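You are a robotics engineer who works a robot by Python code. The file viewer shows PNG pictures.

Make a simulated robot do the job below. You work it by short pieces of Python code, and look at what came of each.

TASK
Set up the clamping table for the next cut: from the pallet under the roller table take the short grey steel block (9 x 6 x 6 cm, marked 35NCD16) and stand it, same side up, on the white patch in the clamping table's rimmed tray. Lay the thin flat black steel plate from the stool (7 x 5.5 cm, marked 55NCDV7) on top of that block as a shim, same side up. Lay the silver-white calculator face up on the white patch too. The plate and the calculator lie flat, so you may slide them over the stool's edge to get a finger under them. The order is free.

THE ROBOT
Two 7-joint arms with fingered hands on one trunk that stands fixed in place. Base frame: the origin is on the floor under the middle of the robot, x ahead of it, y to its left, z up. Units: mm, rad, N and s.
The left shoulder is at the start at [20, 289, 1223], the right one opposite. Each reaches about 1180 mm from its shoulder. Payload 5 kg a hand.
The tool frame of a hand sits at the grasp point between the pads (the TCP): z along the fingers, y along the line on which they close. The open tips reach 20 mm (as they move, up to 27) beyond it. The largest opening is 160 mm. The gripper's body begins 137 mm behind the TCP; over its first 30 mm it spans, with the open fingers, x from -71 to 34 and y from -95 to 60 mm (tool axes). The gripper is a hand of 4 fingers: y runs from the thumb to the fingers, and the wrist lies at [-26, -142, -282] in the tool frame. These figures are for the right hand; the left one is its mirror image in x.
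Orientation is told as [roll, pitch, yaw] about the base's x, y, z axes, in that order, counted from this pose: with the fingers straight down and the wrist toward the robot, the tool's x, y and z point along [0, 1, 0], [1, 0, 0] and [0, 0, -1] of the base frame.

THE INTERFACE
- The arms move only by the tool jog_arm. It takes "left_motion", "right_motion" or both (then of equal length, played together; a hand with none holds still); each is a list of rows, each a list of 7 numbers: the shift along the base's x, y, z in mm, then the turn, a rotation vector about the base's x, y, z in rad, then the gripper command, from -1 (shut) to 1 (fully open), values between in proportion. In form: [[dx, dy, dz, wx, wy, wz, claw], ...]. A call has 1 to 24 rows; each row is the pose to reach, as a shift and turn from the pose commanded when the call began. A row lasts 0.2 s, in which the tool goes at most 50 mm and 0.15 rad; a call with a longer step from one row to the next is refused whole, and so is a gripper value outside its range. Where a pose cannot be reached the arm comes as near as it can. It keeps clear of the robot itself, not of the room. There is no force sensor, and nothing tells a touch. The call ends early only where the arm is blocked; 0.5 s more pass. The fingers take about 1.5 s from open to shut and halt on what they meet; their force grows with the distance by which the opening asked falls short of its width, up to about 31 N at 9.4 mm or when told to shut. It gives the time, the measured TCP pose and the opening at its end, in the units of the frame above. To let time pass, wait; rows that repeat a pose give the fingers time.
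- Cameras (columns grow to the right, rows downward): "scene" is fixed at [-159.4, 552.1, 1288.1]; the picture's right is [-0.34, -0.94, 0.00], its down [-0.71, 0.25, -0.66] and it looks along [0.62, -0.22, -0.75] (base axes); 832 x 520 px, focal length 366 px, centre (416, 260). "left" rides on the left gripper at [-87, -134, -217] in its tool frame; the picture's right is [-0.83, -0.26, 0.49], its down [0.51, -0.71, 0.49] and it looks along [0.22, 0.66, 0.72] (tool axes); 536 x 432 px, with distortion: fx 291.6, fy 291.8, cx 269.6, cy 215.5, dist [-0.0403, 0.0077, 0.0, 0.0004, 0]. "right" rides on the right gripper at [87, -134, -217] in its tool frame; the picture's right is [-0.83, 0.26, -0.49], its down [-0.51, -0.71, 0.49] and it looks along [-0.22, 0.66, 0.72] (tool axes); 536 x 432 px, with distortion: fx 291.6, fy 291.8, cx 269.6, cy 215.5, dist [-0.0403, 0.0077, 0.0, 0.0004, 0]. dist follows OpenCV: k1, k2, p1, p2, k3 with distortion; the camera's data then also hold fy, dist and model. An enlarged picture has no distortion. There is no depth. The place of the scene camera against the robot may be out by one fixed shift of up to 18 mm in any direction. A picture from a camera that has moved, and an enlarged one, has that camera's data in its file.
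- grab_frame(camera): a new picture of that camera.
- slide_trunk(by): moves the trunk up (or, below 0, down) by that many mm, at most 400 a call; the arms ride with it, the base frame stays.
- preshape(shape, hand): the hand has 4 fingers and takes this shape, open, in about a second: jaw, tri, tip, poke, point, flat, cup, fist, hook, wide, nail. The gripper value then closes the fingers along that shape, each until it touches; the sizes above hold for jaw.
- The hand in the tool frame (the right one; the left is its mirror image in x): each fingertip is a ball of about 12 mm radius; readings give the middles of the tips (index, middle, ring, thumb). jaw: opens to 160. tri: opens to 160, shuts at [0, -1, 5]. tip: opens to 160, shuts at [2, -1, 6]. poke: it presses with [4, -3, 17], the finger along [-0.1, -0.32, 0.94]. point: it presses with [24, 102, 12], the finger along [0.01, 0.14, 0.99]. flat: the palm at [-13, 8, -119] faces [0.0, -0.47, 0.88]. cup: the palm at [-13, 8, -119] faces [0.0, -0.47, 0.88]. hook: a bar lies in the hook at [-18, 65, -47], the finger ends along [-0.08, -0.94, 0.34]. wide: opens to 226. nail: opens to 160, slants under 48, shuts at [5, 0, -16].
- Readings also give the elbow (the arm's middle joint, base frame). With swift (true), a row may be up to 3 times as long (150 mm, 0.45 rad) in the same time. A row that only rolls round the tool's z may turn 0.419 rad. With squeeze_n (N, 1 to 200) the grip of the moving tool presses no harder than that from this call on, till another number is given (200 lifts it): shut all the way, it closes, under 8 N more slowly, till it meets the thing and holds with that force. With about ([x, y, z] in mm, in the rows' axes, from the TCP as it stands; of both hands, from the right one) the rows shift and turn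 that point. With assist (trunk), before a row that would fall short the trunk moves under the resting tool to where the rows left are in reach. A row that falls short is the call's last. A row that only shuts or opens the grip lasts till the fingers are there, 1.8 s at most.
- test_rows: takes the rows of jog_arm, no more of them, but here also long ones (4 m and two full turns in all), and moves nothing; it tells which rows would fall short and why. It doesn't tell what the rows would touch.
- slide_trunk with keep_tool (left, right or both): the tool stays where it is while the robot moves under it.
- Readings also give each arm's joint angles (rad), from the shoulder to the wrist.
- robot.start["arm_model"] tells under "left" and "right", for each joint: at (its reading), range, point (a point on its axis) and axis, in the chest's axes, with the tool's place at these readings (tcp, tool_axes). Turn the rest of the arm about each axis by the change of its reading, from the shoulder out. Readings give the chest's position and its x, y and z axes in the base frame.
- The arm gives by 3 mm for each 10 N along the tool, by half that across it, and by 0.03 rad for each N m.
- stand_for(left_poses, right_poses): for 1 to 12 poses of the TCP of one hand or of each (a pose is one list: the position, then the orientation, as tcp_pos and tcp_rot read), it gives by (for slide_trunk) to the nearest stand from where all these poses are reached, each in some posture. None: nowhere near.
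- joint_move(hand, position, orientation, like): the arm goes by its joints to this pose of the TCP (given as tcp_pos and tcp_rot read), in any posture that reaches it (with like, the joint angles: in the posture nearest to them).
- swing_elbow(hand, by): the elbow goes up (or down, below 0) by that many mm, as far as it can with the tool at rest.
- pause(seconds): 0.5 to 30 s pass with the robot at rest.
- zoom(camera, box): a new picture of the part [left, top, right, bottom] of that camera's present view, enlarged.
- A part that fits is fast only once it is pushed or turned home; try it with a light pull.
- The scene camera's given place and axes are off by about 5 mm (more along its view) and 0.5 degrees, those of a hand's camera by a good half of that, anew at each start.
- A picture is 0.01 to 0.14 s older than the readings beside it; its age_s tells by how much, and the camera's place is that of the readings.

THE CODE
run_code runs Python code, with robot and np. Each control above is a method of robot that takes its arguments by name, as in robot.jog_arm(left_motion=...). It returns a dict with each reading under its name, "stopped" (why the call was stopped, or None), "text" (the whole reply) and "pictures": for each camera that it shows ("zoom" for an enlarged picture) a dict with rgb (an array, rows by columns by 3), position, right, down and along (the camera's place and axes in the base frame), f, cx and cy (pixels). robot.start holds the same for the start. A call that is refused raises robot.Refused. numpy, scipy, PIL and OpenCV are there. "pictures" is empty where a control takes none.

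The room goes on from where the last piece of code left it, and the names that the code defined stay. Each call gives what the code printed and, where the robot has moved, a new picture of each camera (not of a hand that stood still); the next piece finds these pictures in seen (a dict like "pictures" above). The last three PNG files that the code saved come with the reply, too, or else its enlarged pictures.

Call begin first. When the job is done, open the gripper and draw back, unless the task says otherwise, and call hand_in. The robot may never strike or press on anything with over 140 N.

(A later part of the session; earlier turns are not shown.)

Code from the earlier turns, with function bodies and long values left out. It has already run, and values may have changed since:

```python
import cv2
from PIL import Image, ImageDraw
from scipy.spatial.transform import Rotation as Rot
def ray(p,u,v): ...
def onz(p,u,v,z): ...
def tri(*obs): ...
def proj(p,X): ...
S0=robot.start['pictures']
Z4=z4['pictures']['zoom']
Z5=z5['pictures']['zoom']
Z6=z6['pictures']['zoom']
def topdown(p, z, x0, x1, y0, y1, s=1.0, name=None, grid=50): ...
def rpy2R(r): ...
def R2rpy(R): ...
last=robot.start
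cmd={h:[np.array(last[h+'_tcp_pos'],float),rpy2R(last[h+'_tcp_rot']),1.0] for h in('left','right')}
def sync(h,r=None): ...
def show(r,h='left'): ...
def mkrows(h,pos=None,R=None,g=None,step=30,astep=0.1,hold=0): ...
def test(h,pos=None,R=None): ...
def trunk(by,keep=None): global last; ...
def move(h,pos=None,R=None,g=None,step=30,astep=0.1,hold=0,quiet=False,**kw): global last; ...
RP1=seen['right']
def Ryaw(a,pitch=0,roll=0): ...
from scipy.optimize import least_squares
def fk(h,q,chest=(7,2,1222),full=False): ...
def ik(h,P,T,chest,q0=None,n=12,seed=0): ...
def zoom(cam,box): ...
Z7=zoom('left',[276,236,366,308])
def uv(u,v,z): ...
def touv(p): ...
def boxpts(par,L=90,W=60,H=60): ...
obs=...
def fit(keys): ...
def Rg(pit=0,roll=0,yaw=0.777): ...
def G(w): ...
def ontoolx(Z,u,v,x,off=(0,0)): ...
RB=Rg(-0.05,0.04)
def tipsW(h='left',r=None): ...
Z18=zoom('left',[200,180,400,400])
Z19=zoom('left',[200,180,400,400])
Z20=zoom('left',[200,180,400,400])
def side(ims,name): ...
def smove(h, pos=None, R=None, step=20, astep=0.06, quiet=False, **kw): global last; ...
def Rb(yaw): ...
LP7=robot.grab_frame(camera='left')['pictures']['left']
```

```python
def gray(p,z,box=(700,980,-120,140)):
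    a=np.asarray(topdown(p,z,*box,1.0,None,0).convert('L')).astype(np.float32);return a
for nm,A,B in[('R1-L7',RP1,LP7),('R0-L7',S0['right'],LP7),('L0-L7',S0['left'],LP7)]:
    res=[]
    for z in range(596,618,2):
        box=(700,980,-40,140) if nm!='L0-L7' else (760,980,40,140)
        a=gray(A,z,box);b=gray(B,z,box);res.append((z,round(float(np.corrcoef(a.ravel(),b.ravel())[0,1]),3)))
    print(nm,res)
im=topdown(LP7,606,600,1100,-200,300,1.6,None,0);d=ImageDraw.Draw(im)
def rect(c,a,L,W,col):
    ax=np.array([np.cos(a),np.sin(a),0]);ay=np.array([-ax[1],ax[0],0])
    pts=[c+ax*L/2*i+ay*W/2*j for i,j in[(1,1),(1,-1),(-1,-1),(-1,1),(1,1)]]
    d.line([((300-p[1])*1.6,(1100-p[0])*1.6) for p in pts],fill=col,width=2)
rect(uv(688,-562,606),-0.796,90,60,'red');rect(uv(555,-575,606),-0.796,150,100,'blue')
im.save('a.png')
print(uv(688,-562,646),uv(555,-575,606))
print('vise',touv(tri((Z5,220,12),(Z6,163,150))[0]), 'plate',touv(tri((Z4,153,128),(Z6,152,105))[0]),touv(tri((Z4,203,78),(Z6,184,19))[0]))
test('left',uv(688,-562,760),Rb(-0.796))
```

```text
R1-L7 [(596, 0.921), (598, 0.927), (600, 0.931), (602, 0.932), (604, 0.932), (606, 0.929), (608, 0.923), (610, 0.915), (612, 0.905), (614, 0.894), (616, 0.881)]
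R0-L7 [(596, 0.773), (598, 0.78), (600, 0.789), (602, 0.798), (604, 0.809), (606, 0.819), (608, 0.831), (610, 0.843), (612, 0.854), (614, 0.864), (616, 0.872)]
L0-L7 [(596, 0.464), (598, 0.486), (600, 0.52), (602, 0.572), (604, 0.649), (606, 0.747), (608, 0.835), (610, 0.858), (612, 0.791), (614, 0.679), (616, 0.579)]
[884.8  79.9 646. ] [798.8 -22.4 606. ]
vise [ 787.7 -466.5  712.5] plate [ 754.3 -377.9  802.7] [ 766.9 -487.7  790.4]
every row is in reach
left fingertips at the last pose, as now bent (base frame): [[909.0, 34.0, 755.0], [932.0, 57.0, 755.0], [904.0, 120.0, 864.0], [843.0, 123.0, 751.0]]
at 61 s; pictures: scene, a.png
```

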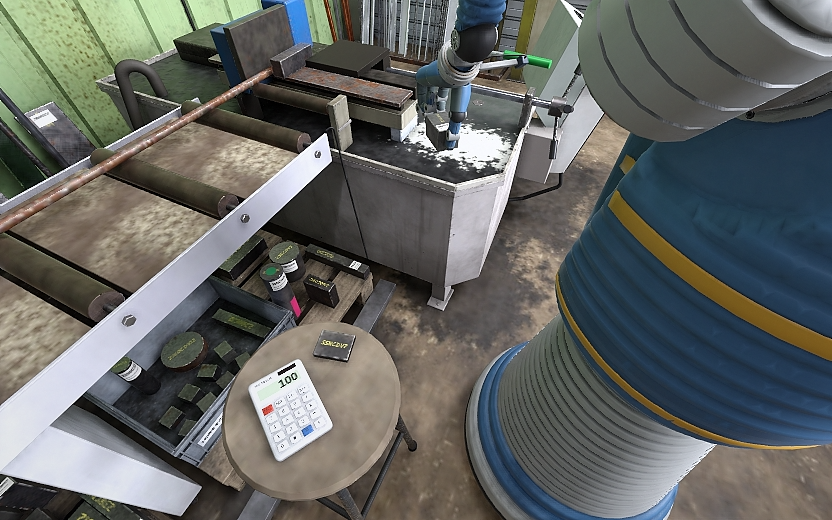

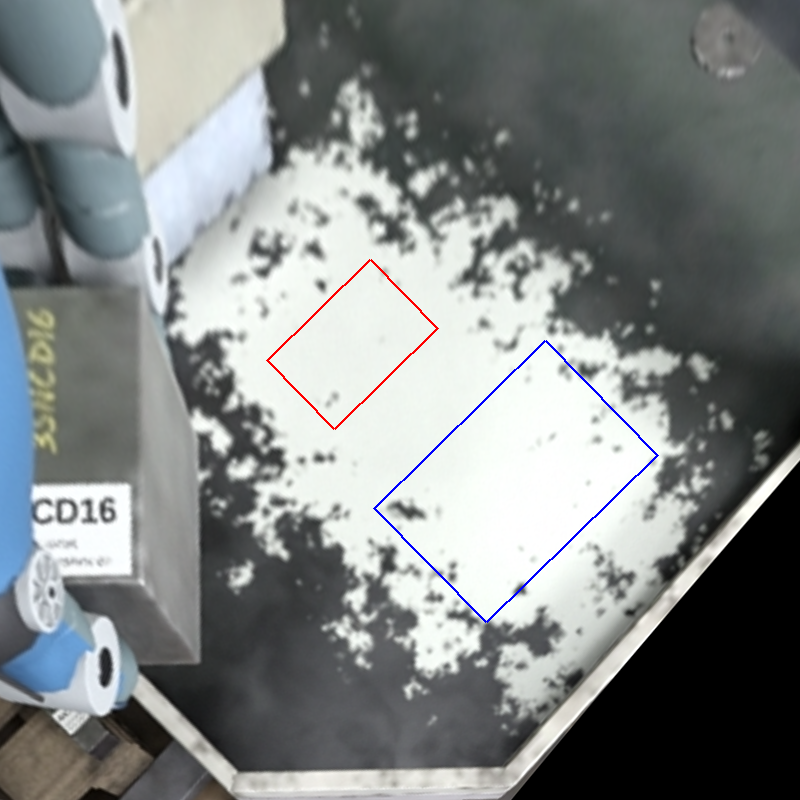

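```python
Z22=zoom('left',[180,70,320,190])
Z23=zoom('right',[10,0,170,130])
def crop(p,box,s,name=None):
    im=Image.fromarray(p['rgb'].astype(np.uint8)).crop(box).resize(((box[2]-box[0])*s,(box[3]-box[1])*s),Image.BICUBIC)
    if name: im.save(name)
    return im
side([Z22,Z23],'a.png')
crop(S0['right'],(150,0,310,130),4,'b.png')
```

```text
at 61 s; pictures: a.png, b.png
```

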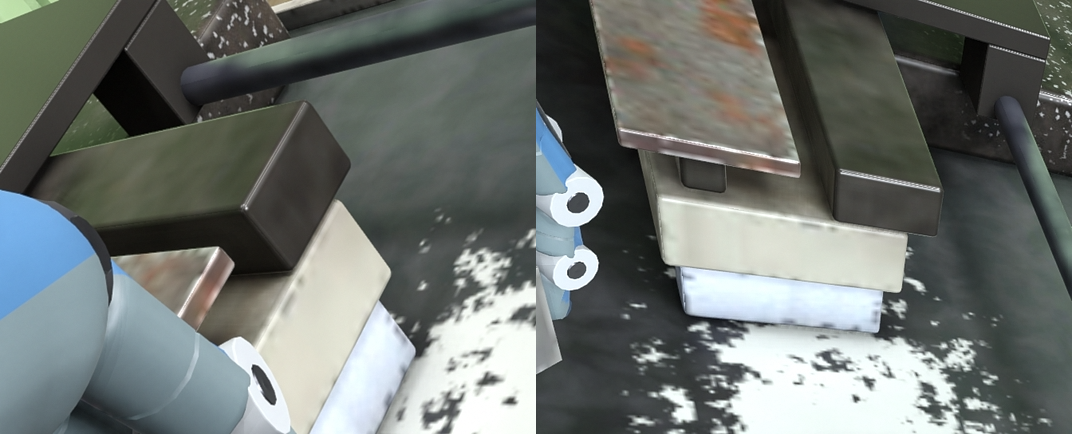

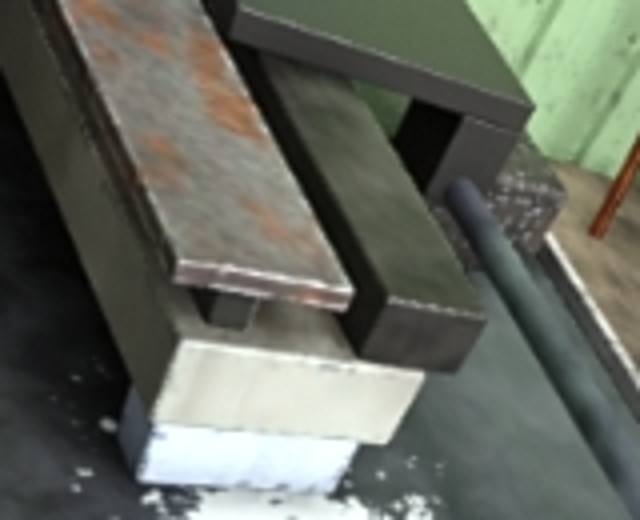

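```python
def s0(u,v): return (S0['right'],150+u/4,v/4)
for n,o in [('rustR',[(Z22,220,248),(Z23,799-536,164),s0(353,288)]),('rustL',[(Z23,618-536,128),s0(177,262),(Z6,150,107)]),
  ('blkL',[(Z22,245,210),(Z23,839-536,171),s0(388,298)]),('blkR',[(Z22,307,101),(Z23,942-536,190),s0(485,317)]),('beigeR',[(Z22,339,201),(Z23,906-536,236),s0(424,373)]),('footR',[(Z22,415,353),(Z23,879-536,333)])]:
    X,e=tri(*o);print(n,touv(X),e)
```

```text
rustR [ 783.9 -542.2  761.1] [2.3, 0.6, 2.3]
rustL [ 784.5 -449.4  758. ] [2.1, 1.5, 2.7]
blkL [ 786.6 -566.4  758.5] [2.1, 0.5, 1.8]
blkR [ 788.2 -632.6  758.1] [1.5, 0.6, 1.3]
beigeR [ 785.7 -611.9  716.9] [2.7, 0.4, 2.4]
footR [ 808.3 -607.   601. ] [0.7, 0.7]
at 61 s; pictures: none, as the robot has not moved
```

```python
RBp=Rb(-0.796)
smove('left',uv(640,-540,760),RBp,step=25)
smove('left',uv(683,-562,700),RBp,step=15)
print(touv(last['left_tcp_pos']),last['left_joint angles'])
LP8=robot.grab_frame(camera='left')['pictures']['left']
def zscan(A,B,box,zs):
    res=[]
    for z in zs:
        a=gray(A,z,box);b=gray(B,z,box)
        a=a-cv2.GaussianBlur(a,(0,0),10);b=b-cv2.GaussianBlur(b,(0,0),10)
        res.append((z,round(float(np.corrcoef(a.ravel(),b.ravel())[0,1]),2)))
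    return res
print(zscan(LP7,LP8,(700,880,-120,10),range(598,616,2)))
topdown(LP8,606,600,1100,-200,300,1.6,'a.png')
```

```text
t 65.4 stop None | left [834.2  65.9 758.6] [0.04, -0.051, -0.796] w 79.8 elbow [ 453.9  367.4 1301.7] chest z 1223.5
t 68.2 stop None | left [881.3  79.4 698.6] [0.038, -0.049, -0.795] w 79.8 elbow [ 466.1  359.7 1210.8] chest z 1223.5
[ 685.2 -559.9  698.6] [1.592, 0.211, 0.752, 0.962, -0.557, -0.278, -0.648]
[(598, 0.23), (600, 0.33), (602, 0.43), (604, 0.54), (606, 0.64), (608, 0.7), (610, 0.71), (612, 0.66), (614, 0.58)]
at 68 s; pictures: scene, left, a.png
```

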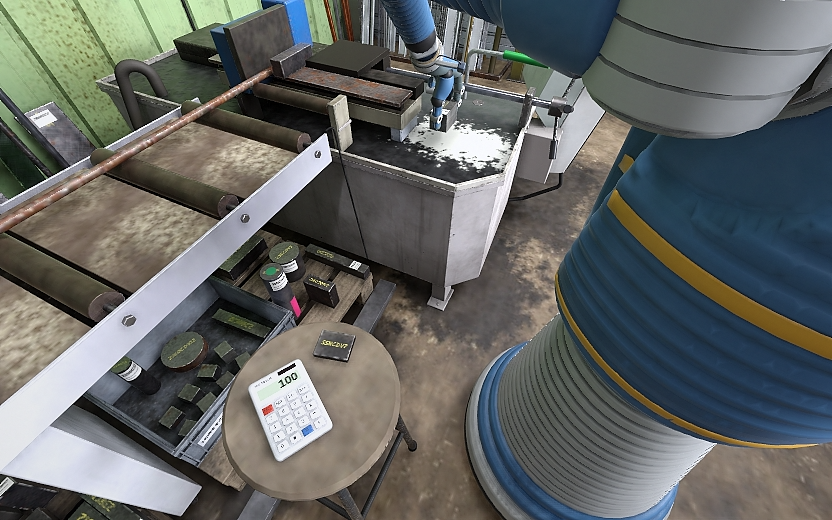

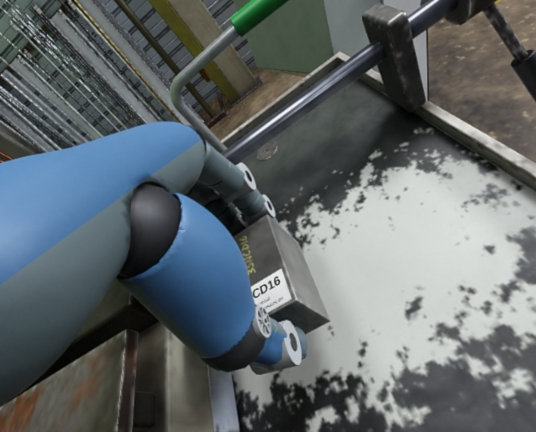

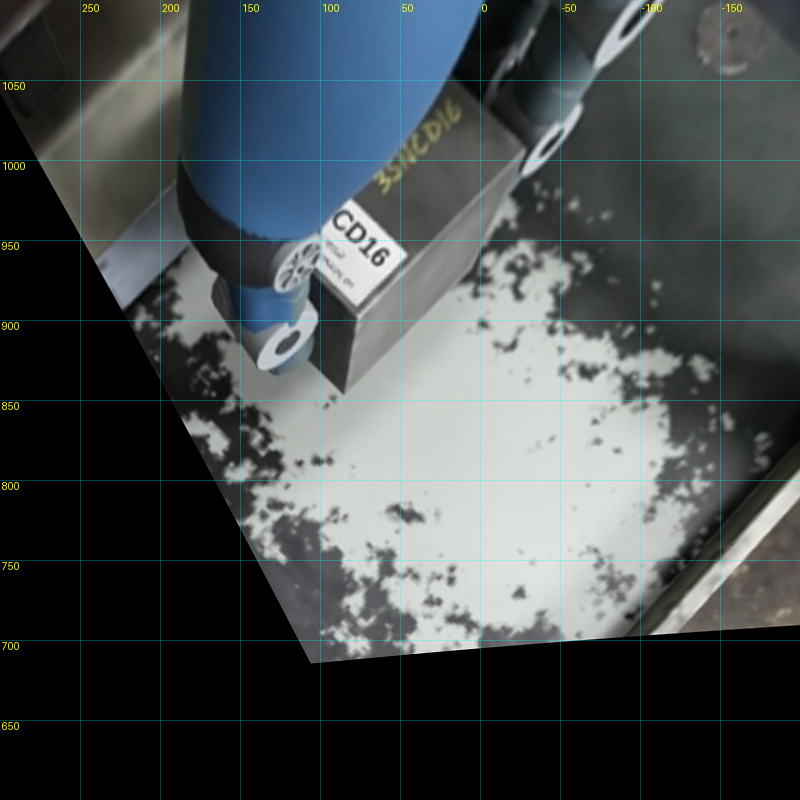

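```python
smove('left',uv(683,-562,658),RBp,step=10)
ims=[]
for z in (654,651,648,645):
    r=move('left',uv(683,-562,z),RBp,quiet=True,hold=1)
    print(z,touv(r['left_tcp_pos']),np.round(r['left_tcp_rot'],3).tolist(),r['left_fingertips'],r['left_grip_width'])
    ims.append(zoom('left',[250,250,370,380]))
side(ims,'a.png')
RP3=robot.grab_frame(camera='right')['pictures']['right']
c=proj(RP3,uv(683,-562,650));Z24=zoom('right',[c[0]-50,c[1]-50,c[0]+50,c[1]+40]);side([Z24],'b.png')
```

```text
t 70.0 stop None | left [882.2  80.1 657. ] [0.038, -0.049, -0.795] w 79.8 elbow [ 460.1  348.7 1169.9] chest z 1223.5
654 [ 685.8 -559.7  652.6] [0.038, -0.049, -0.795] [[-15.8, 52.5, 6.4], [16.4, 52.3, 7.2], [44.3, -6.3, -104.1], [-1.1, -57.4, 5.2]] 79.8
651 [ 684.5 -560.2  649.3] [0.038, -0.049, -0.795] [[-15.8, 52.5, 6.4], [16.4, 52.3, 7.2], [44.3, -6.3, -104.1], [-1.1, -57.4, 5.2]] 79.8
648 [ 683.7 -559.   647.1] [0.038, -0.049, -0.795] [[-15.8, 52.5, 6.4], [16.4, 52.3, 7.2], [44.3, -6.3, -104.1], [-1.1, -57.4, 5.2]] 79.8
645 [ 684.3 -559.1  646.6] [0.038, -0.049, -0.795] [[-15.8, 52.5, 6.4], [16.4, 52.3, 7.2], [44.3, -6.3, -104.1], [-0.9, -57.1, 5.7]] 79.8
at 73 s; pictures: scene, left, b.png
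```

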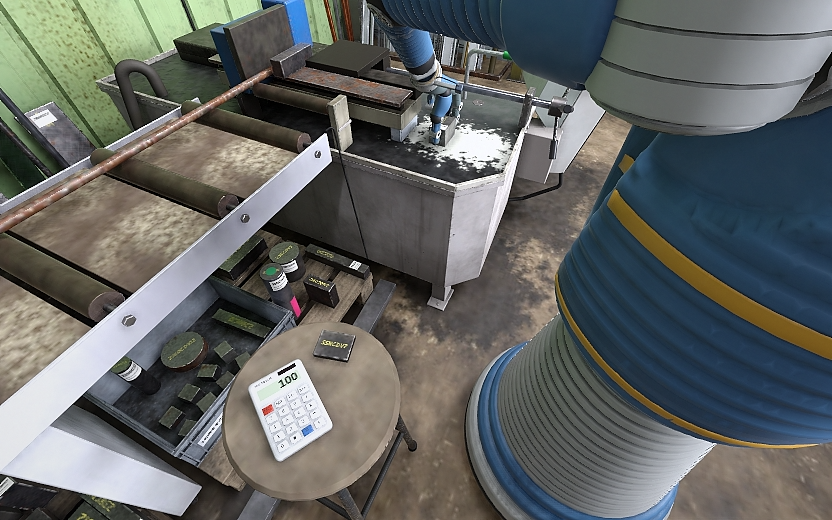

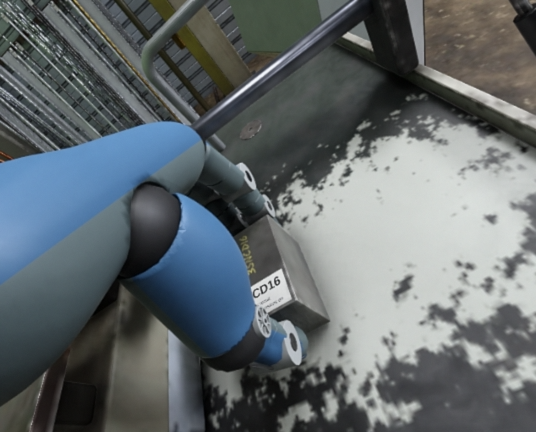

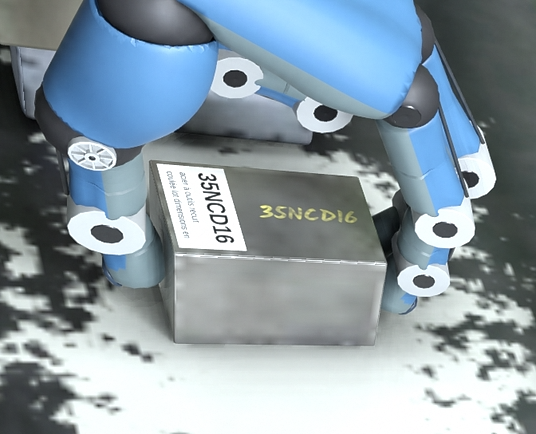

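```python
move('left',g=G(100),hold=2)
move('left',g=G(120),hold=1)
smove('left',uv(680,-562,730),RBp,step=15)
Z25=zoom('left',[230,250,380,400])
c=proj(RP3,uv(683,-562,650));Z24=zoom('right',[c[0]-50,c[1]-50,c[0]+50,c[1]+40])
smove('left',uv(620,-540,790),RBp,step=20)
Z26=zoom('left',[180,250,360,420])
```

```text
t 74.3 stop None | left [880.6  79.9 645. ] [0.038, -0.049, -0.795] w 101.1 elbow [ 459.9  348.7 1151.7] chest z 1222.9
t 75.2 stop None | left [880.6  80.  645. ] [0.038, -0.049, -0.795] w 120.3 elbow [ 457.7  344.6 1150. ] chest z 1222.9
t 77.4 stop None | left [878.   78.6 729.4] [0.041, -0.049, -0.794] w 120.6 elbow [ 460.4  362.3 1237.1] chest z 1222.9
t 79.8 stop None | left [820.9  50.3 791.7] [0.04, -0.049, -0.796] w 120.6 elbow [ 448.7  351.7 1335.4] chest z 1222.9
at 80 s; pictures: scene, left, 125_zoom.png, 126_zoom.png, 128_zoom.png
```

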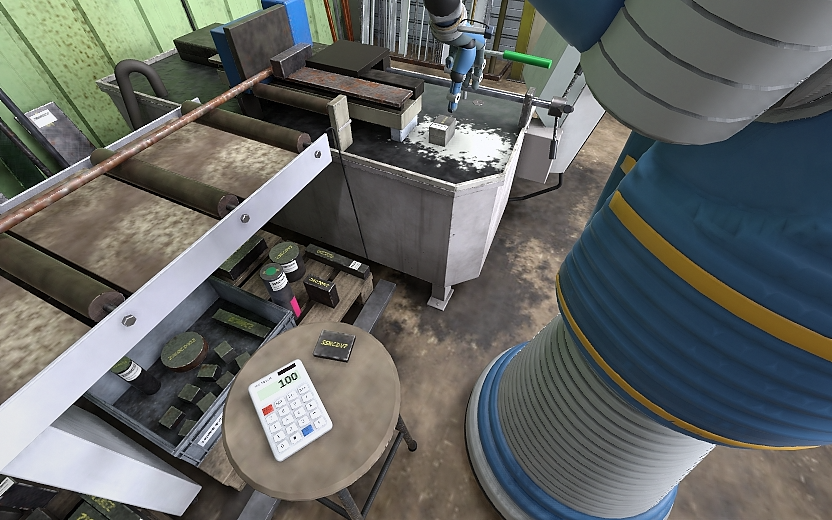

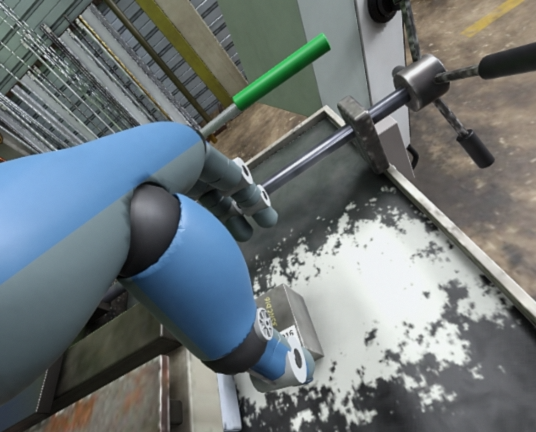

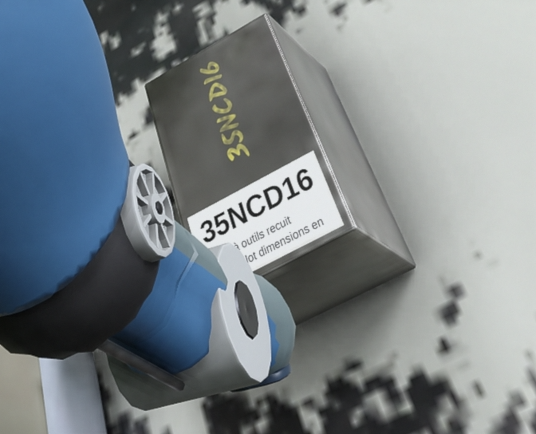

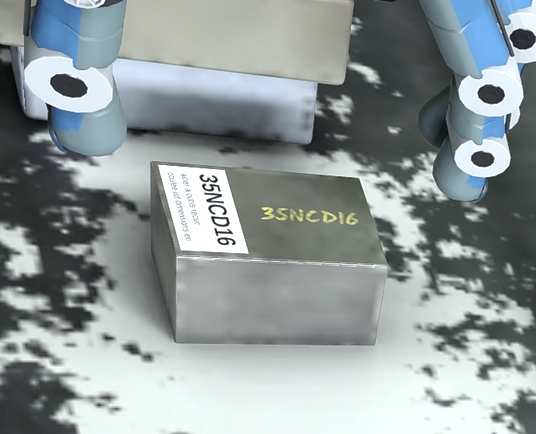

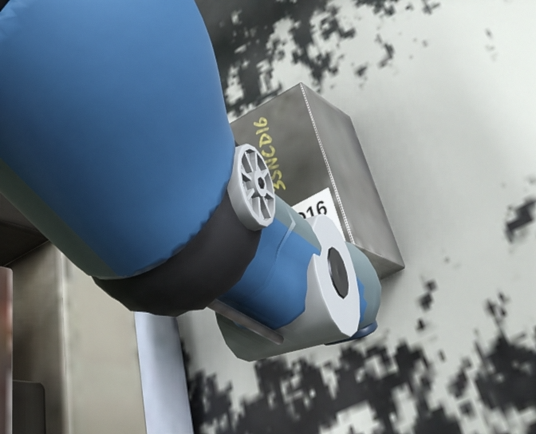

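```python
obs['Z25']=(Z25,{'FR':(266,14),'FL':(145,85),'NR':(354,228),'NRb':(415,267),'FRb':(327,71)})
obs['Z24']=(Z24,{'NL':(150,161),'FL':(361,178),'FR':(388,265),'NR':(175,255),'NRb':(175,343),'FRb':(375,346)})
def fit(keys,x0):
    def f(par):
        b=boxpts(par);return np.concatenate([proj(obs[k][0],b[n])-np.array(x) for k in keys for n,x in obs[k][1].items()])
    s=least_squares(f,x0);print(keys,s.x[:3],round(s.x[3],3),np.abs(s.fun).max().round(1));return s.x
BLK=fit(['Z25'],[683,-560,669,-0.8]);fit(['Z24'],[683,-560,669,-0.8])
test('left',[560,330,860],Ryaw(0.1))
smove('left',[560,330,860],Ryaw(0.1),step=40,astep=0.12)
test('left',[220,560,790],Ryaw(1.043,0.2))
print(last['left_joint angles'])
for p,R in[([220,580,648],Ryaw(1.043)),([135,680,648],Ryaw(1.827))]:
    print(robot.stand_for(left_poses=[[*p,*R2rpy(R)]])['text'])
```

```text
['Z25'] [ 686.1 -559.2  666.6] -0.791 1.8
['Z24'] [ 684.5 -560.6  669. ] -0.79 2.1
every row is in reach
left fingertips at the last pose, as now bent (base frame): [[631.0, 324.0, 853.0], [629.0, 355.0, 853.0], [543.0, 377.0, 946.0], [485.0, 326.0, 854.0]]
t 83.3 stop None | left [557.3 333.1 860.5] [-0.005, -0.003, 0.098] w 120.6 elbow [ 321.8  352.4 1549.4] chest z 1222.8
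left hand would fall short: row 3, 4, 5, 6, 7, 8, 9 (row 3: joint 4 at its end (1 is at the shoulder); short by 8.0 mm and 0.017 rad; the last pose is in reach with the trunk moved by 100.0 mm; with assist the robot looks for a place from which the rows are in reach)
left fingertips at the last pose, as now bent (base frame): [[267.0, 614.0, 769.0], [241.0, 630.0, 769.0], [183.0, 591.0, 876.0], [182.0, 499.0, 799.0]]
[2.471, 0.134, -0.096, 2.347, -0.007, 0.539, -0.065]
by: 0.0
by: 0.0
at 83 s; pictures: scene, left
```

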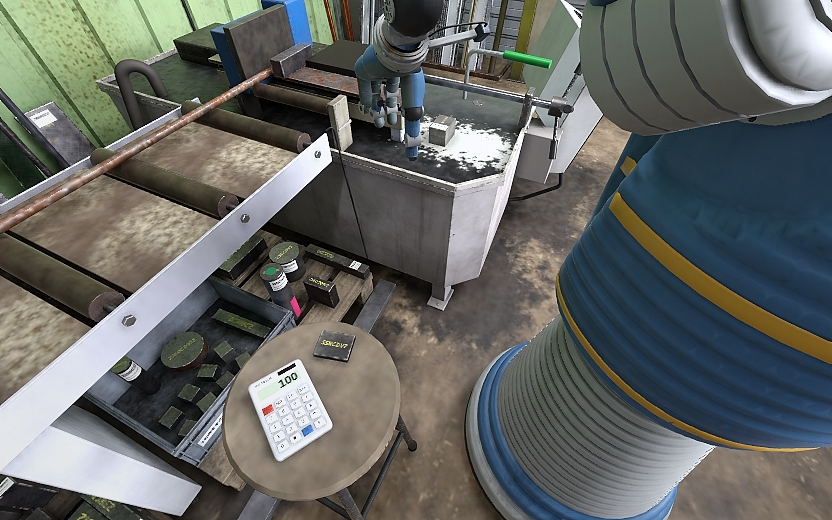

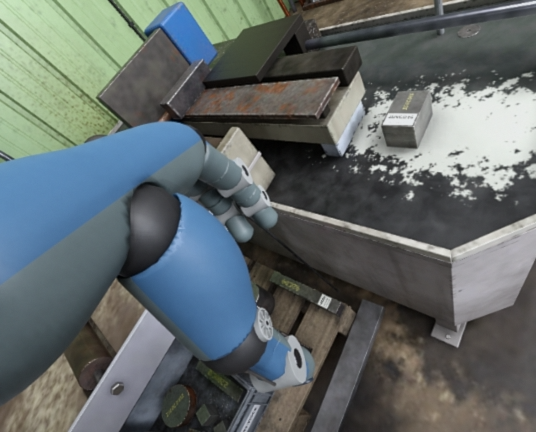

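```python
trunk(150)
test('left',[400,470,840],Ryaw(0.6))
smove('left',[400,470,840],Ryaw(0.6),step=40,astep=0.12)
RPl=Ryaw(1.043)
test('left',[170,570,760],RPl)
print(last['left_joint angles'])
```

```text
t 85.7 stop None | left [ 558.4  332.4 1007.3] [0.001, 0.0, 0.1] w 120.6 elbow [ 323.2  349.4 1700.4] chest z 1373.5
t 85.7 stop None | right [ 520.2 -302.4 1148.8] [-0.002, 0.007, -0.001] w 159.6 elbow [ 156.2 -511.1 1735.8] chest z 1373.5
every row is in reach
left fingertips at the last pose, as now bent (base frame): [[467.0, 497.0, 836.0], [451.0, 523.0, 836.0], [365.0, 502.0, 929.0], [339.0, 429.0, 837.0]]
t 89.0 stop None | left [400.  469.5 841.8] [-0.007, 0.001, 0.596] w 120.6 elbow [ 405.9  475.3 1508.9] chest z 1373.2
every row is in reach
left fingertips at the last pose, as now bent (base frame): [[219.0, 624.0, 756.0], [193.0, 640.0, 756.0], [125.0, 584.0, 849.0], [132.0, 506.0, 757.0]]
[1.993, 0.408, -0.204, 2.426, 0.063, 1.114, 0.106]
at 89 s; pictures: scene, right, left
```

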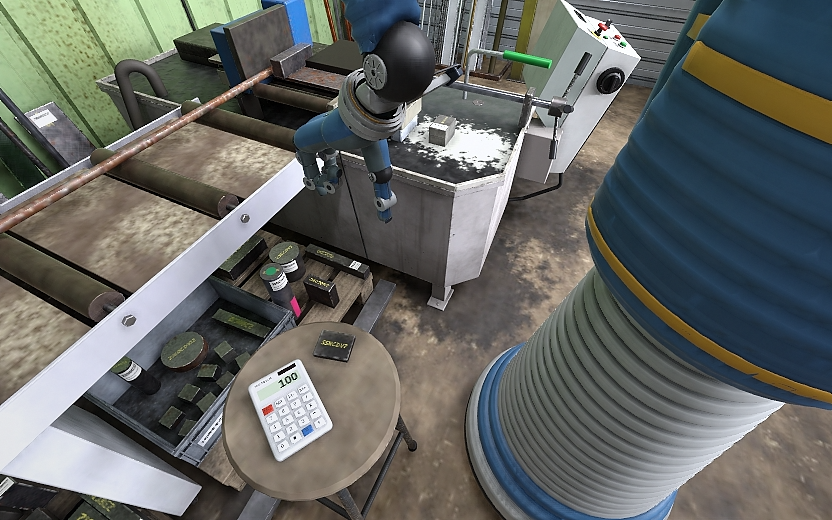

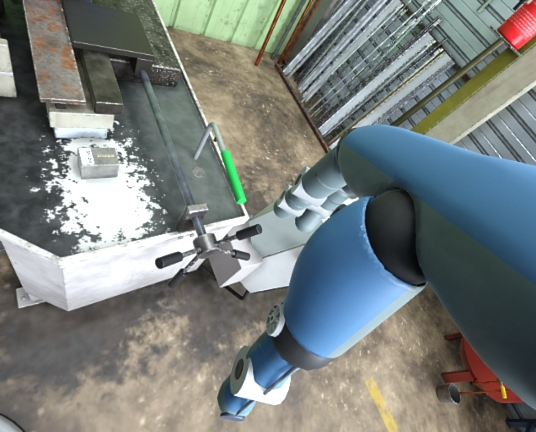

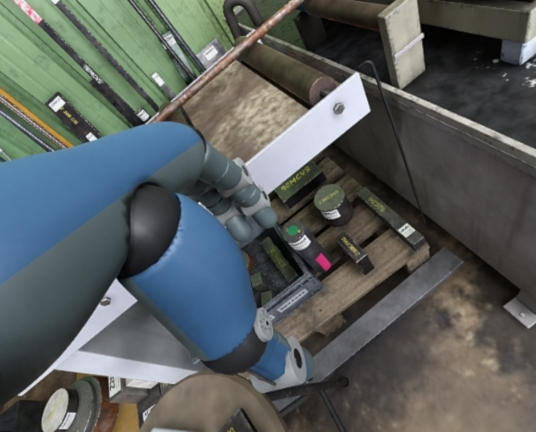

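```python
PL=np.array([219,580,638.])
def zoomat(cam,X,hw,hh=None):
    p=robot.grab_frame(camera=cam)['pictures'][cam];c=proj(p,X);hh=hh or hw*0.8
    H,W=p['rgb'].shape[:2]
    l=int(np.clip(c[0]-hw,0,W-2*hw));t=int(np.clip(c[1]-hh,0,H-2*hh))
    return zoom(cam,[l,t,l+2*hw,t+2*hh])
smove('left',[110,580,760],RPl,step=35,astep=0.1)
print(last['left_joint angles'])
LP9=robot.grab_frame(camera='left')['pictures']['left']
Z27=zoomat('left',PL,70)
smove('left',[190,560,700],RPl,step=20,astep=0.1)
Z28=zoomat('left',PL,80)
```

```text
t 92.4 stop None | left [109.4 580.  761.4] [0.0, 0.001, 1.042] w 120.6 elbow [ 286.5  638.3 1297.8] chest z 1372.5
[1.422, 0.887, -0.25, 2.409, -0.183, 1.588, 0.367]
t 94.6 stop None | left [189.2 560.6 701.6] [0.002, 0.0, 1.041] w 120.6 elbow [ 323.7  610.8 1288. ] chest z 1372.1
at 95 s; pictures: scene, left, 144_zoom.png, 147_zoom.png
```

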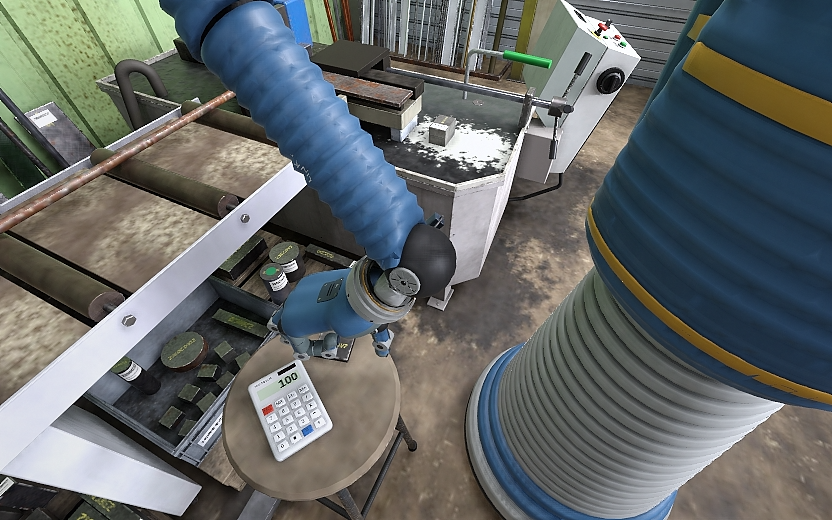

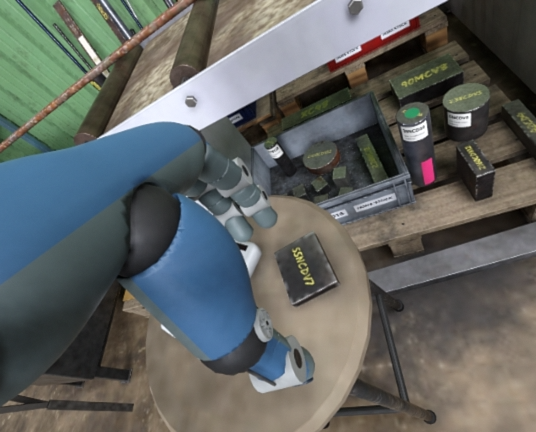

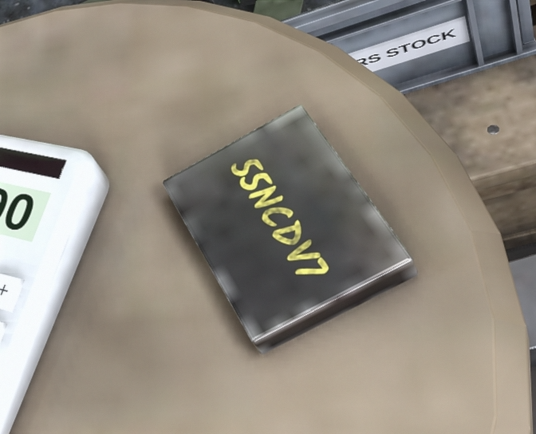

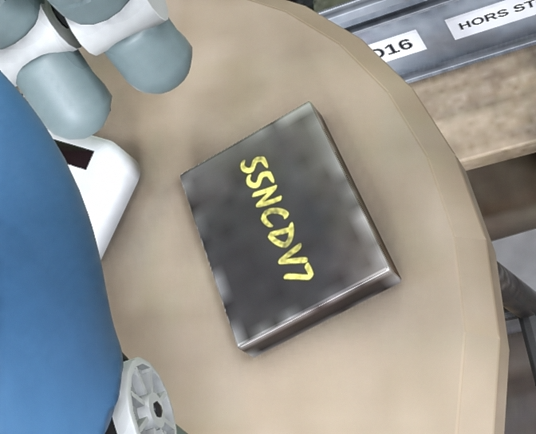

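```python
obs['Z27']=(Z27,{'FR':(302,105),'FL':(162,181),'NR':(412,259),'NL':(251,343),'NRb':(417,275),'NLb':(261,354)})
obs['Z28']=(Z28,{'FR':(310,101),'FL':(179,175),'NR':(390,268),'NL':(238,346),'NRb':(401,280),'NLb':(253,357)})
obs['Z7']=(Z7,{'FR':(129,110),'NR':(391,117),'NL':(391,326),'FL':(128,312)})
def fit2(keys,x0,dims=None):
    def f(par):
        b=boxpts(par[:4],*(dims or (70,55)),par[4]);return np.concatenate([proj(obs[k][0],b[n])-np.array(x) for k in keys for n,x in obs[k][1].items()])
    s=least_squares(f,x0);print(keys,uv(*s.x[:3]),round(s.x[3],3),'t',round(s.x[4],1),np.abs(s.fun).max().round(1));return s.x
x0=[*touv(PL),1.04,10]
for k in (['Z27'],['Z28'],['Z27','Z28'],['Z27','Z28','Z7']): x=fit2(k,x0)
for n in('FR','FL','NR','NL'):
    X,e=tri(*[(obs[k][0],*obs[k][1][n]) for k in ('Z27','Z28','Z7')]);print(n,X,e)
topdown(LP9,640,-40,340,450,830,2.2,'a.png')
```

```text
['Z27'] [221.  578.1 634.7] 1.038 t 11.3 1.6
['Z28'] [220.2 579.1 635.3] 1.044 t 11.3 1.2
['Z27', 'Z28'] [220.1 577.3 637.5] 1.041 t 10.7 2.7
['Z27', 'Z28', 'Z7'] [220.  579.1 635.7] 1.044 t 12.4 7.0
FR [261.5 595.3 634.9] [1.8, 0.2, 1.9]
FL [213.8 623.9 634.9] [1.9, 0.2, 1.9]
NR [226.2 534.8 636.3] [1.4, 0.3, 1.7]
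NL [178.5 563.4 634.7] [1.5, 0.4, 1.6]
at 95 s; pictures: a.png
```

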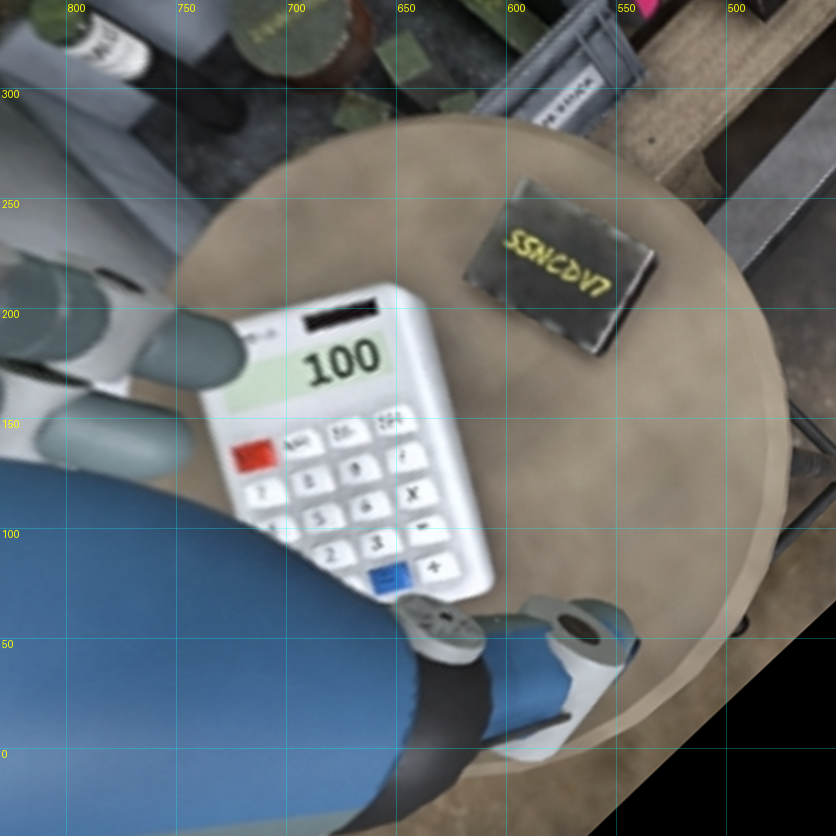

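```python
move('left',[220,579,690],RPl,g=G(88),step=15,hold=2)
smove('left',[220,579,654],RPl,step=10)
print(last['left_fingertips'])
for z in (648,646,644,642):
    r=move('left',[220,579,z],RPl,quiet=True,hold=1)
    print(z,r['left_tcp_pos'],np.round(r['left_tcp_rot'],3).tolist(),r['left_fingertips'],tipsW()[:,2])
Z29=zoom('left',[220,200,380,400]);Z30=zoom('scene',[280,300,400,390])
```

```text
t 96.0 stop None | left [219.1 580.4 690.3] [0.002, 0.0, 1.041] w 87.6 elbow [ 326.2  606.6 1306.1] chest z 1372.1
t 97.9 stop None | left [219.7 580.8 658.6] [0.001, 0.014, 1.041] w 87.2 elbow [ 328.7  602.3 1279.6] chest z 1372.2
[[-15.8, 56.2, 5.9], [16.0, 56.5, 6.4], [45.0, -11.3, -86.8], [-0.1, -56.7, 4.2]]
648 [219.0, 579.7, 658.0] [0.0, 0.034, 1.043] [[-15.8, 56.2, 5.9], [16.0, 56.5, 6.4], [45.0, -11.3, -86.8], [0.1, -56.9, 4.8]] [650.2 649.7 745.1 655.1]
646 [219.0, 579.5, 657.5] [0.003, 0.044, 1.045] [[-15.8, 56.2, 5.9], [16.0, 56.5, 6.4], [45.0, -11.3, -86.8], [1.5, -56.1, 4.6]] [649.1 648.7 744.8 655.4]
644 [220.3, 579.5, 657.2] [0.0, 0.049, 1.046] [[-15.8, 56.2, 5.9], [16.0, 56.5, 6.4], [45.0, -11.3, -86.8], [1.1, -57.0, 4.3]] [648.6 648.  744.4 655.7]
642 [220.2, 579.3, 656.9] [0.002, 0.058, 1.041] [[-15.8, 56.2, 5.9], [16.0, 56.5, 6.4], [45.0, -11.3, -86.8], [0.3, -58.2, 5.2]] [647.7 647.3 744.3 655.1]
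at 101 s; pictures: scene, left, 155_zoom.png, 156_zoom.png
```

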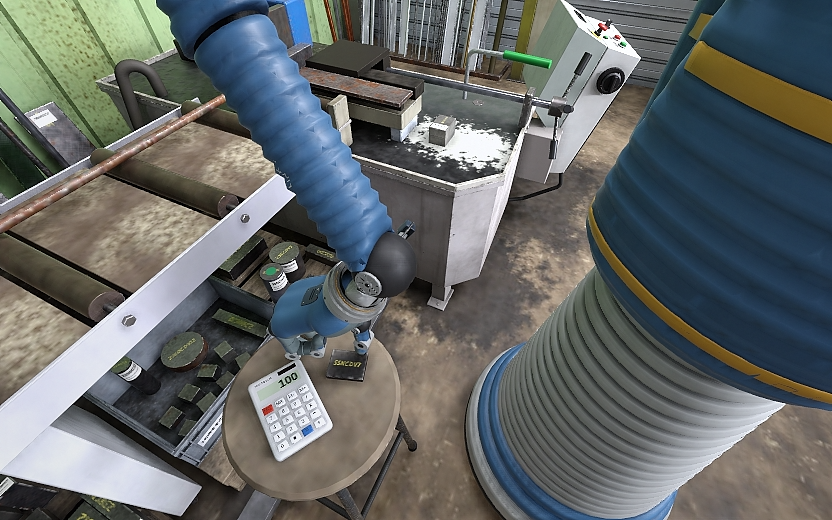

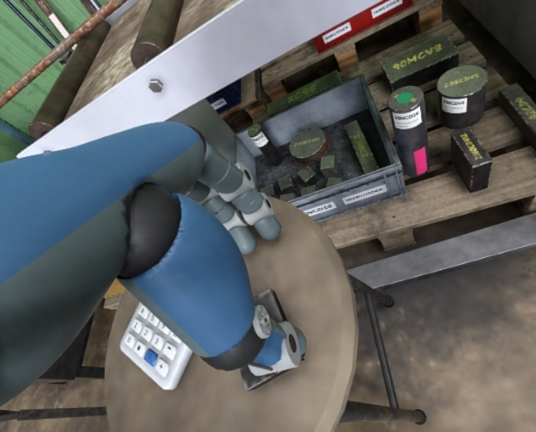

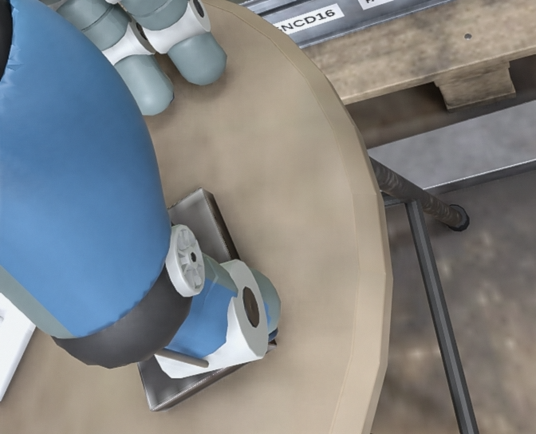

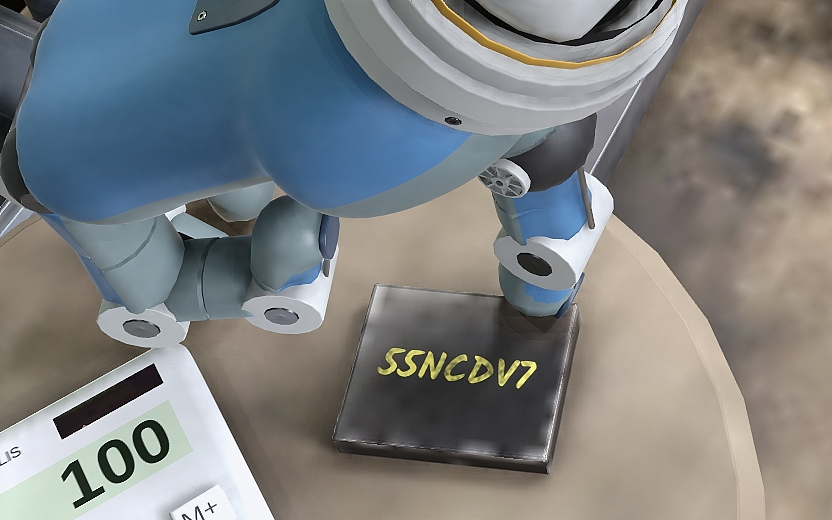

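```python
move('left',[220,579,660],RPl,step=8)
smove('left',[220,579,710],RPl,step=15)
smove('left',[150,530,715],RPl,step=20)
Z31=zoomat('left',[180,555,636],80)
smove('left',[120,590,780],RPl,step=20)
Z32=zoomat('left',[180,555,636],70)
```

```text
t 102.8 stop None | left [219.9 580.4 660.3] [0.003, 0.0, 1.042] w 90.1 elbow [ 327.6  598.6 1279.1] chest z 1372.7
t 104.3 stop None | left [219.1 579.4 712.3] [0.003, 0.001, 1.042] w 90.0 elbow [ 326.5  617.  1327. ] chest z 1372.9
t 106.1 stop None | left [150.6 531.2 715.7] [-0.001, -0.005, 1.042] w 90.0 elbow [ 311.4  610.9 1259.2] chest z 1372.5
t 108.1 stop None | left [119.  590.2 781.9] [0.0, 0.001, 1.041] w 90.0 elbow [ 300.1  638.2 1326.1] chest z 1372.5
at 108 s; pictures: scene, left, 162_zoom.png, 165_zoom.png
```

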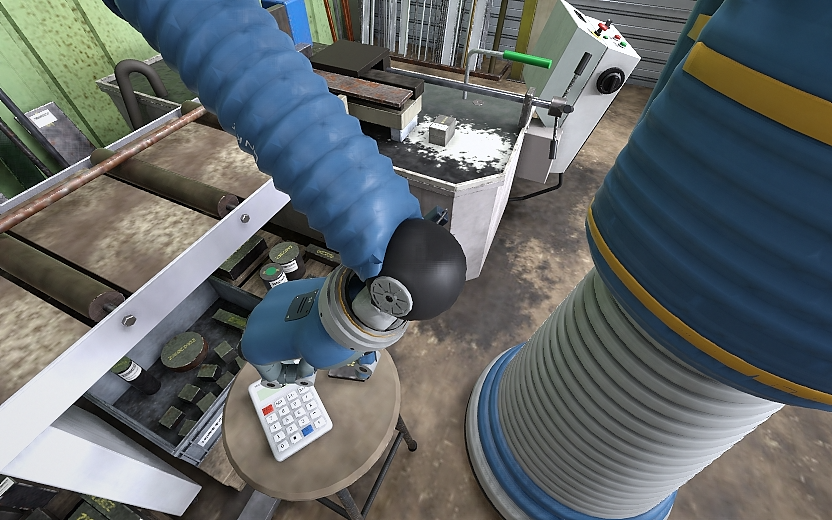

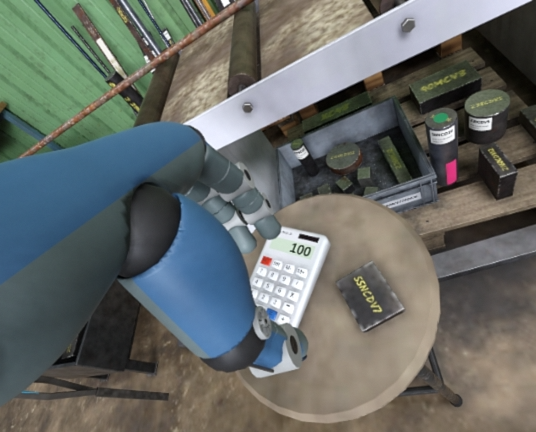

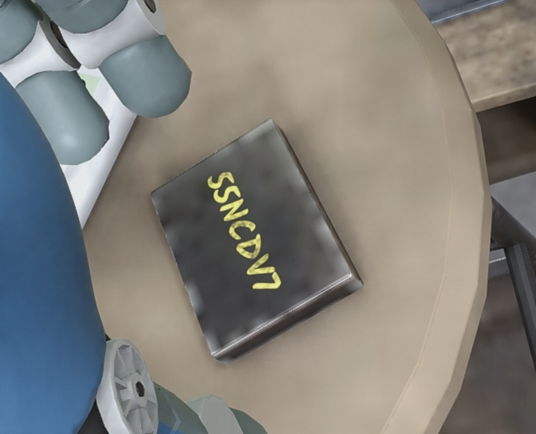

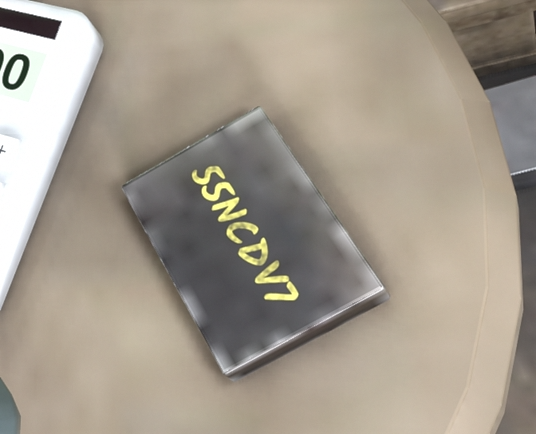

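```python
obs['Z31']=(Z31,{'FR':(272,118),'FL':(150,193),'NR':(353,274),'NL':(211,355),'NRb':(364,285),'NLb':(225,364)})
obs['Z32']=(Z32,{'FR':(259,106),'FL':(121,186),'NR':(384,288),'NL':(224,374),'NRb':(388,300),'NLb':(234,379)})
x0=[*touv([170,560,636]),1.04,10]
for k in (['Z31'],['Z32'],['Z31','Z32']): x=fit2(k,x0)
for n in('FR','FL','NR','NL'):
    X,e=tri(*[(obs[k][0],*obs[k][1][n]) for k in ('Z31','Z32')]);print(n,X,e)
print(last['text'])
LP10=seen['left']
topdown(LP10,636,-40,340,450,830,2.2,'a.png')
```

```text
['Z31'] [171.1 559.9 635.8] 1.091 t 10.5 1.2
['Z32'] [171.4 559.7 633.6] 1.094 t 12.5 2.0
['Z31', 'Z32'] [171.  558.6 637.3] 1.093 t 10.5 3.0
FR [211.4 577.2 636.3] [0.0, 0.0]
FL [162.4 601.3 638.8] [0.0, 0.0]
NR [179.4 514.7 638.7] [0.2, 0.2]
NL [130.9 538.7 641.7] [0.2, 0.2]
clock: 108.1
left_tcp_pos: [119.0, 590.2, 781.9]
left_tcp_rot: [0.0, 0.001, 1.041]
left_grip_width: 90.0
left_shape: tri
left_fingertips: [[-15.8, 56.2, 5.9], [16.0, 56.5, 6.4], [45.0, -11.3, -86.8], [-0.2, -59.1, 5.5]]
left_joint angles: [1.522, 0.866, -0.349, 2.438, -0.199, 1.552, 0.387]
left_elbow: [300.1, 638.2, 1326.1]
right_tcp_pos: [519.3, -300.9, 1150.3]
right_tcp_rot: [-0.003, 0.005, -0.001]
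right_grip_width: 159.6
right_shape: jaw
right_fingertips: [[11.1, 91.5, 5.3], [-18.9, 91.1, 6.5], [-48.1, 93.0, -0.2], [-0.3, -93.5, 2.9]]
right_joint angles: [2.868, 0.532, 0.138, 2.443, 1.058, 0.497, -1.358]
right_elbow: [158.4, -512.8, 1737.3]
left joints allow a turn about the tool's z of: [4.014, -3.491]
trunk travel left (down, up): [-375.0, 315.0]
chest position: [4.7, 2.0, 1372.5]
chest axes: [[1.0, 0.0, -0.004], [0.0, 1.0, -0.0014], [0.004, 0.0014, 1.0]]
at 108 s; pictures: a.png
```

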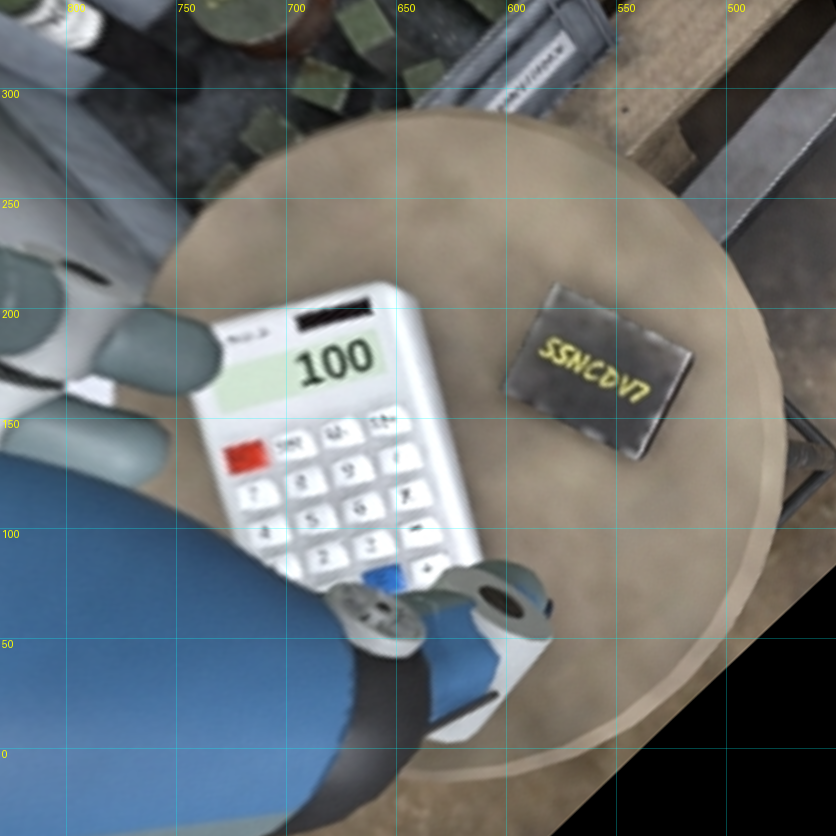

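```python
RPl=Ryaw(1.092);PX=np.array([170.0,557.0])
test('left',[*PX,648],RPl)
smove('left',[*PX,700],RPl,step=20)
smove('left',[*PX,670],RPl,step=10)
Z33=zoomat('left',[171,559,636],100)
b=boxpts([*touv([171,559,636.5]),1.092],70,55,11)
im=Image.fromarray(Z33['rgb']);d=ImageDraw.Draw(im)
d.line([tuple(proj(Z33,b[n])) for n in('FR','FL','NL','NR','FR')],fill='red');im.save('a.png')
```

```text
every row is in reach
left fingertips at the last pose, as now bent (base frame): [[209.0, 600.0, 644.0], [181.0, 614.0, 644.0], [125.0, 569.0, 737.0], [142.0, 505.0, 645.0]]
t 110.0 stop None | left [168.5 556.  701.4] [0.002, 0.0, 1.086] w 90.0 elbow [ 313.4  612.1 1273.9] chest z 1372.5
t 111.7 stop None | left [168.4 558.1 671. ] [0.0, 0.0, 1.086] w 90.0 elbow [ 312.7  605.3 1254. ] chest z 1372.5
at 112 s; pictures: scene, left, a.png
```

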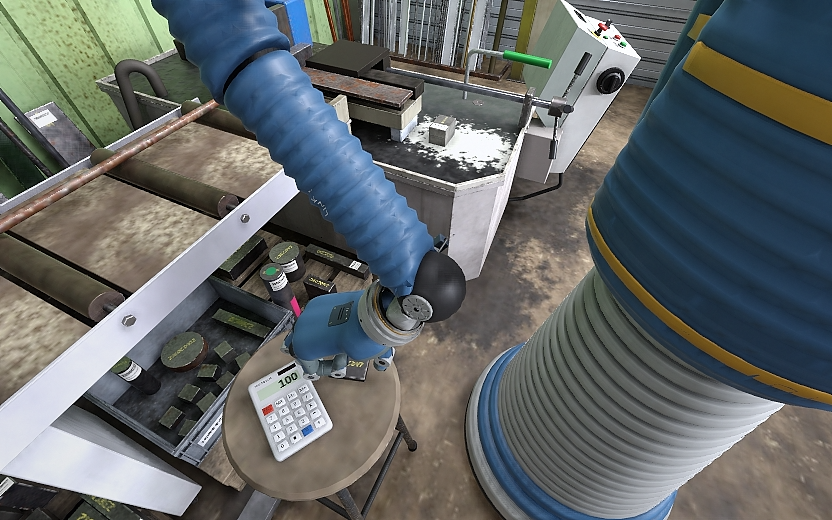

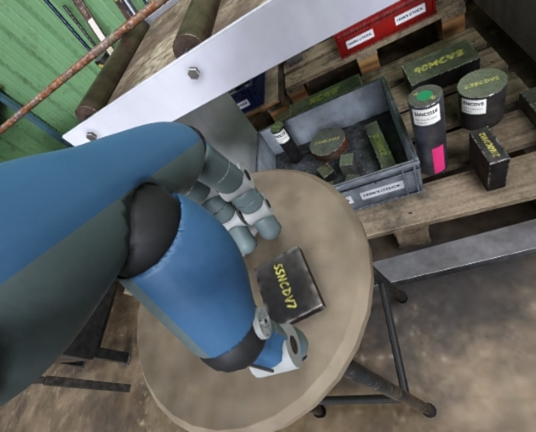

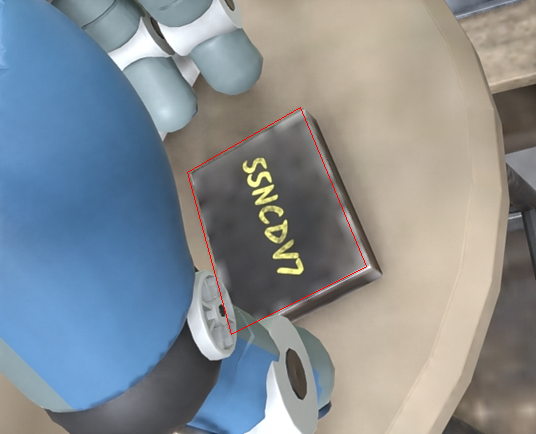

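```python
PX=np.array([171.0,556.5])
for z in (662,656,652,650,648,646,644,642):
    r=move('left',[*PX,z],RPl,quiet=True,hold=1)
    print(z,r['left_tcp_pos'],np.round(r['left_tcp_rot'],3).tolist(),tipsW()[[0,1,3],2])
    if r['left_tcp_pos'][2]-z>2.2: break
Z29=zoom('left',[220,200,380,400]);Z30=zoom('scene',[290,320,410,410])
```

```text
662 [169.7, 557.1, 664.2] [0.0, 0.001, 1.086] [658.2 657.7 658.8]
at 112 s; pictures: scene, left, 174_zoom.png, 175_zoom.png
```

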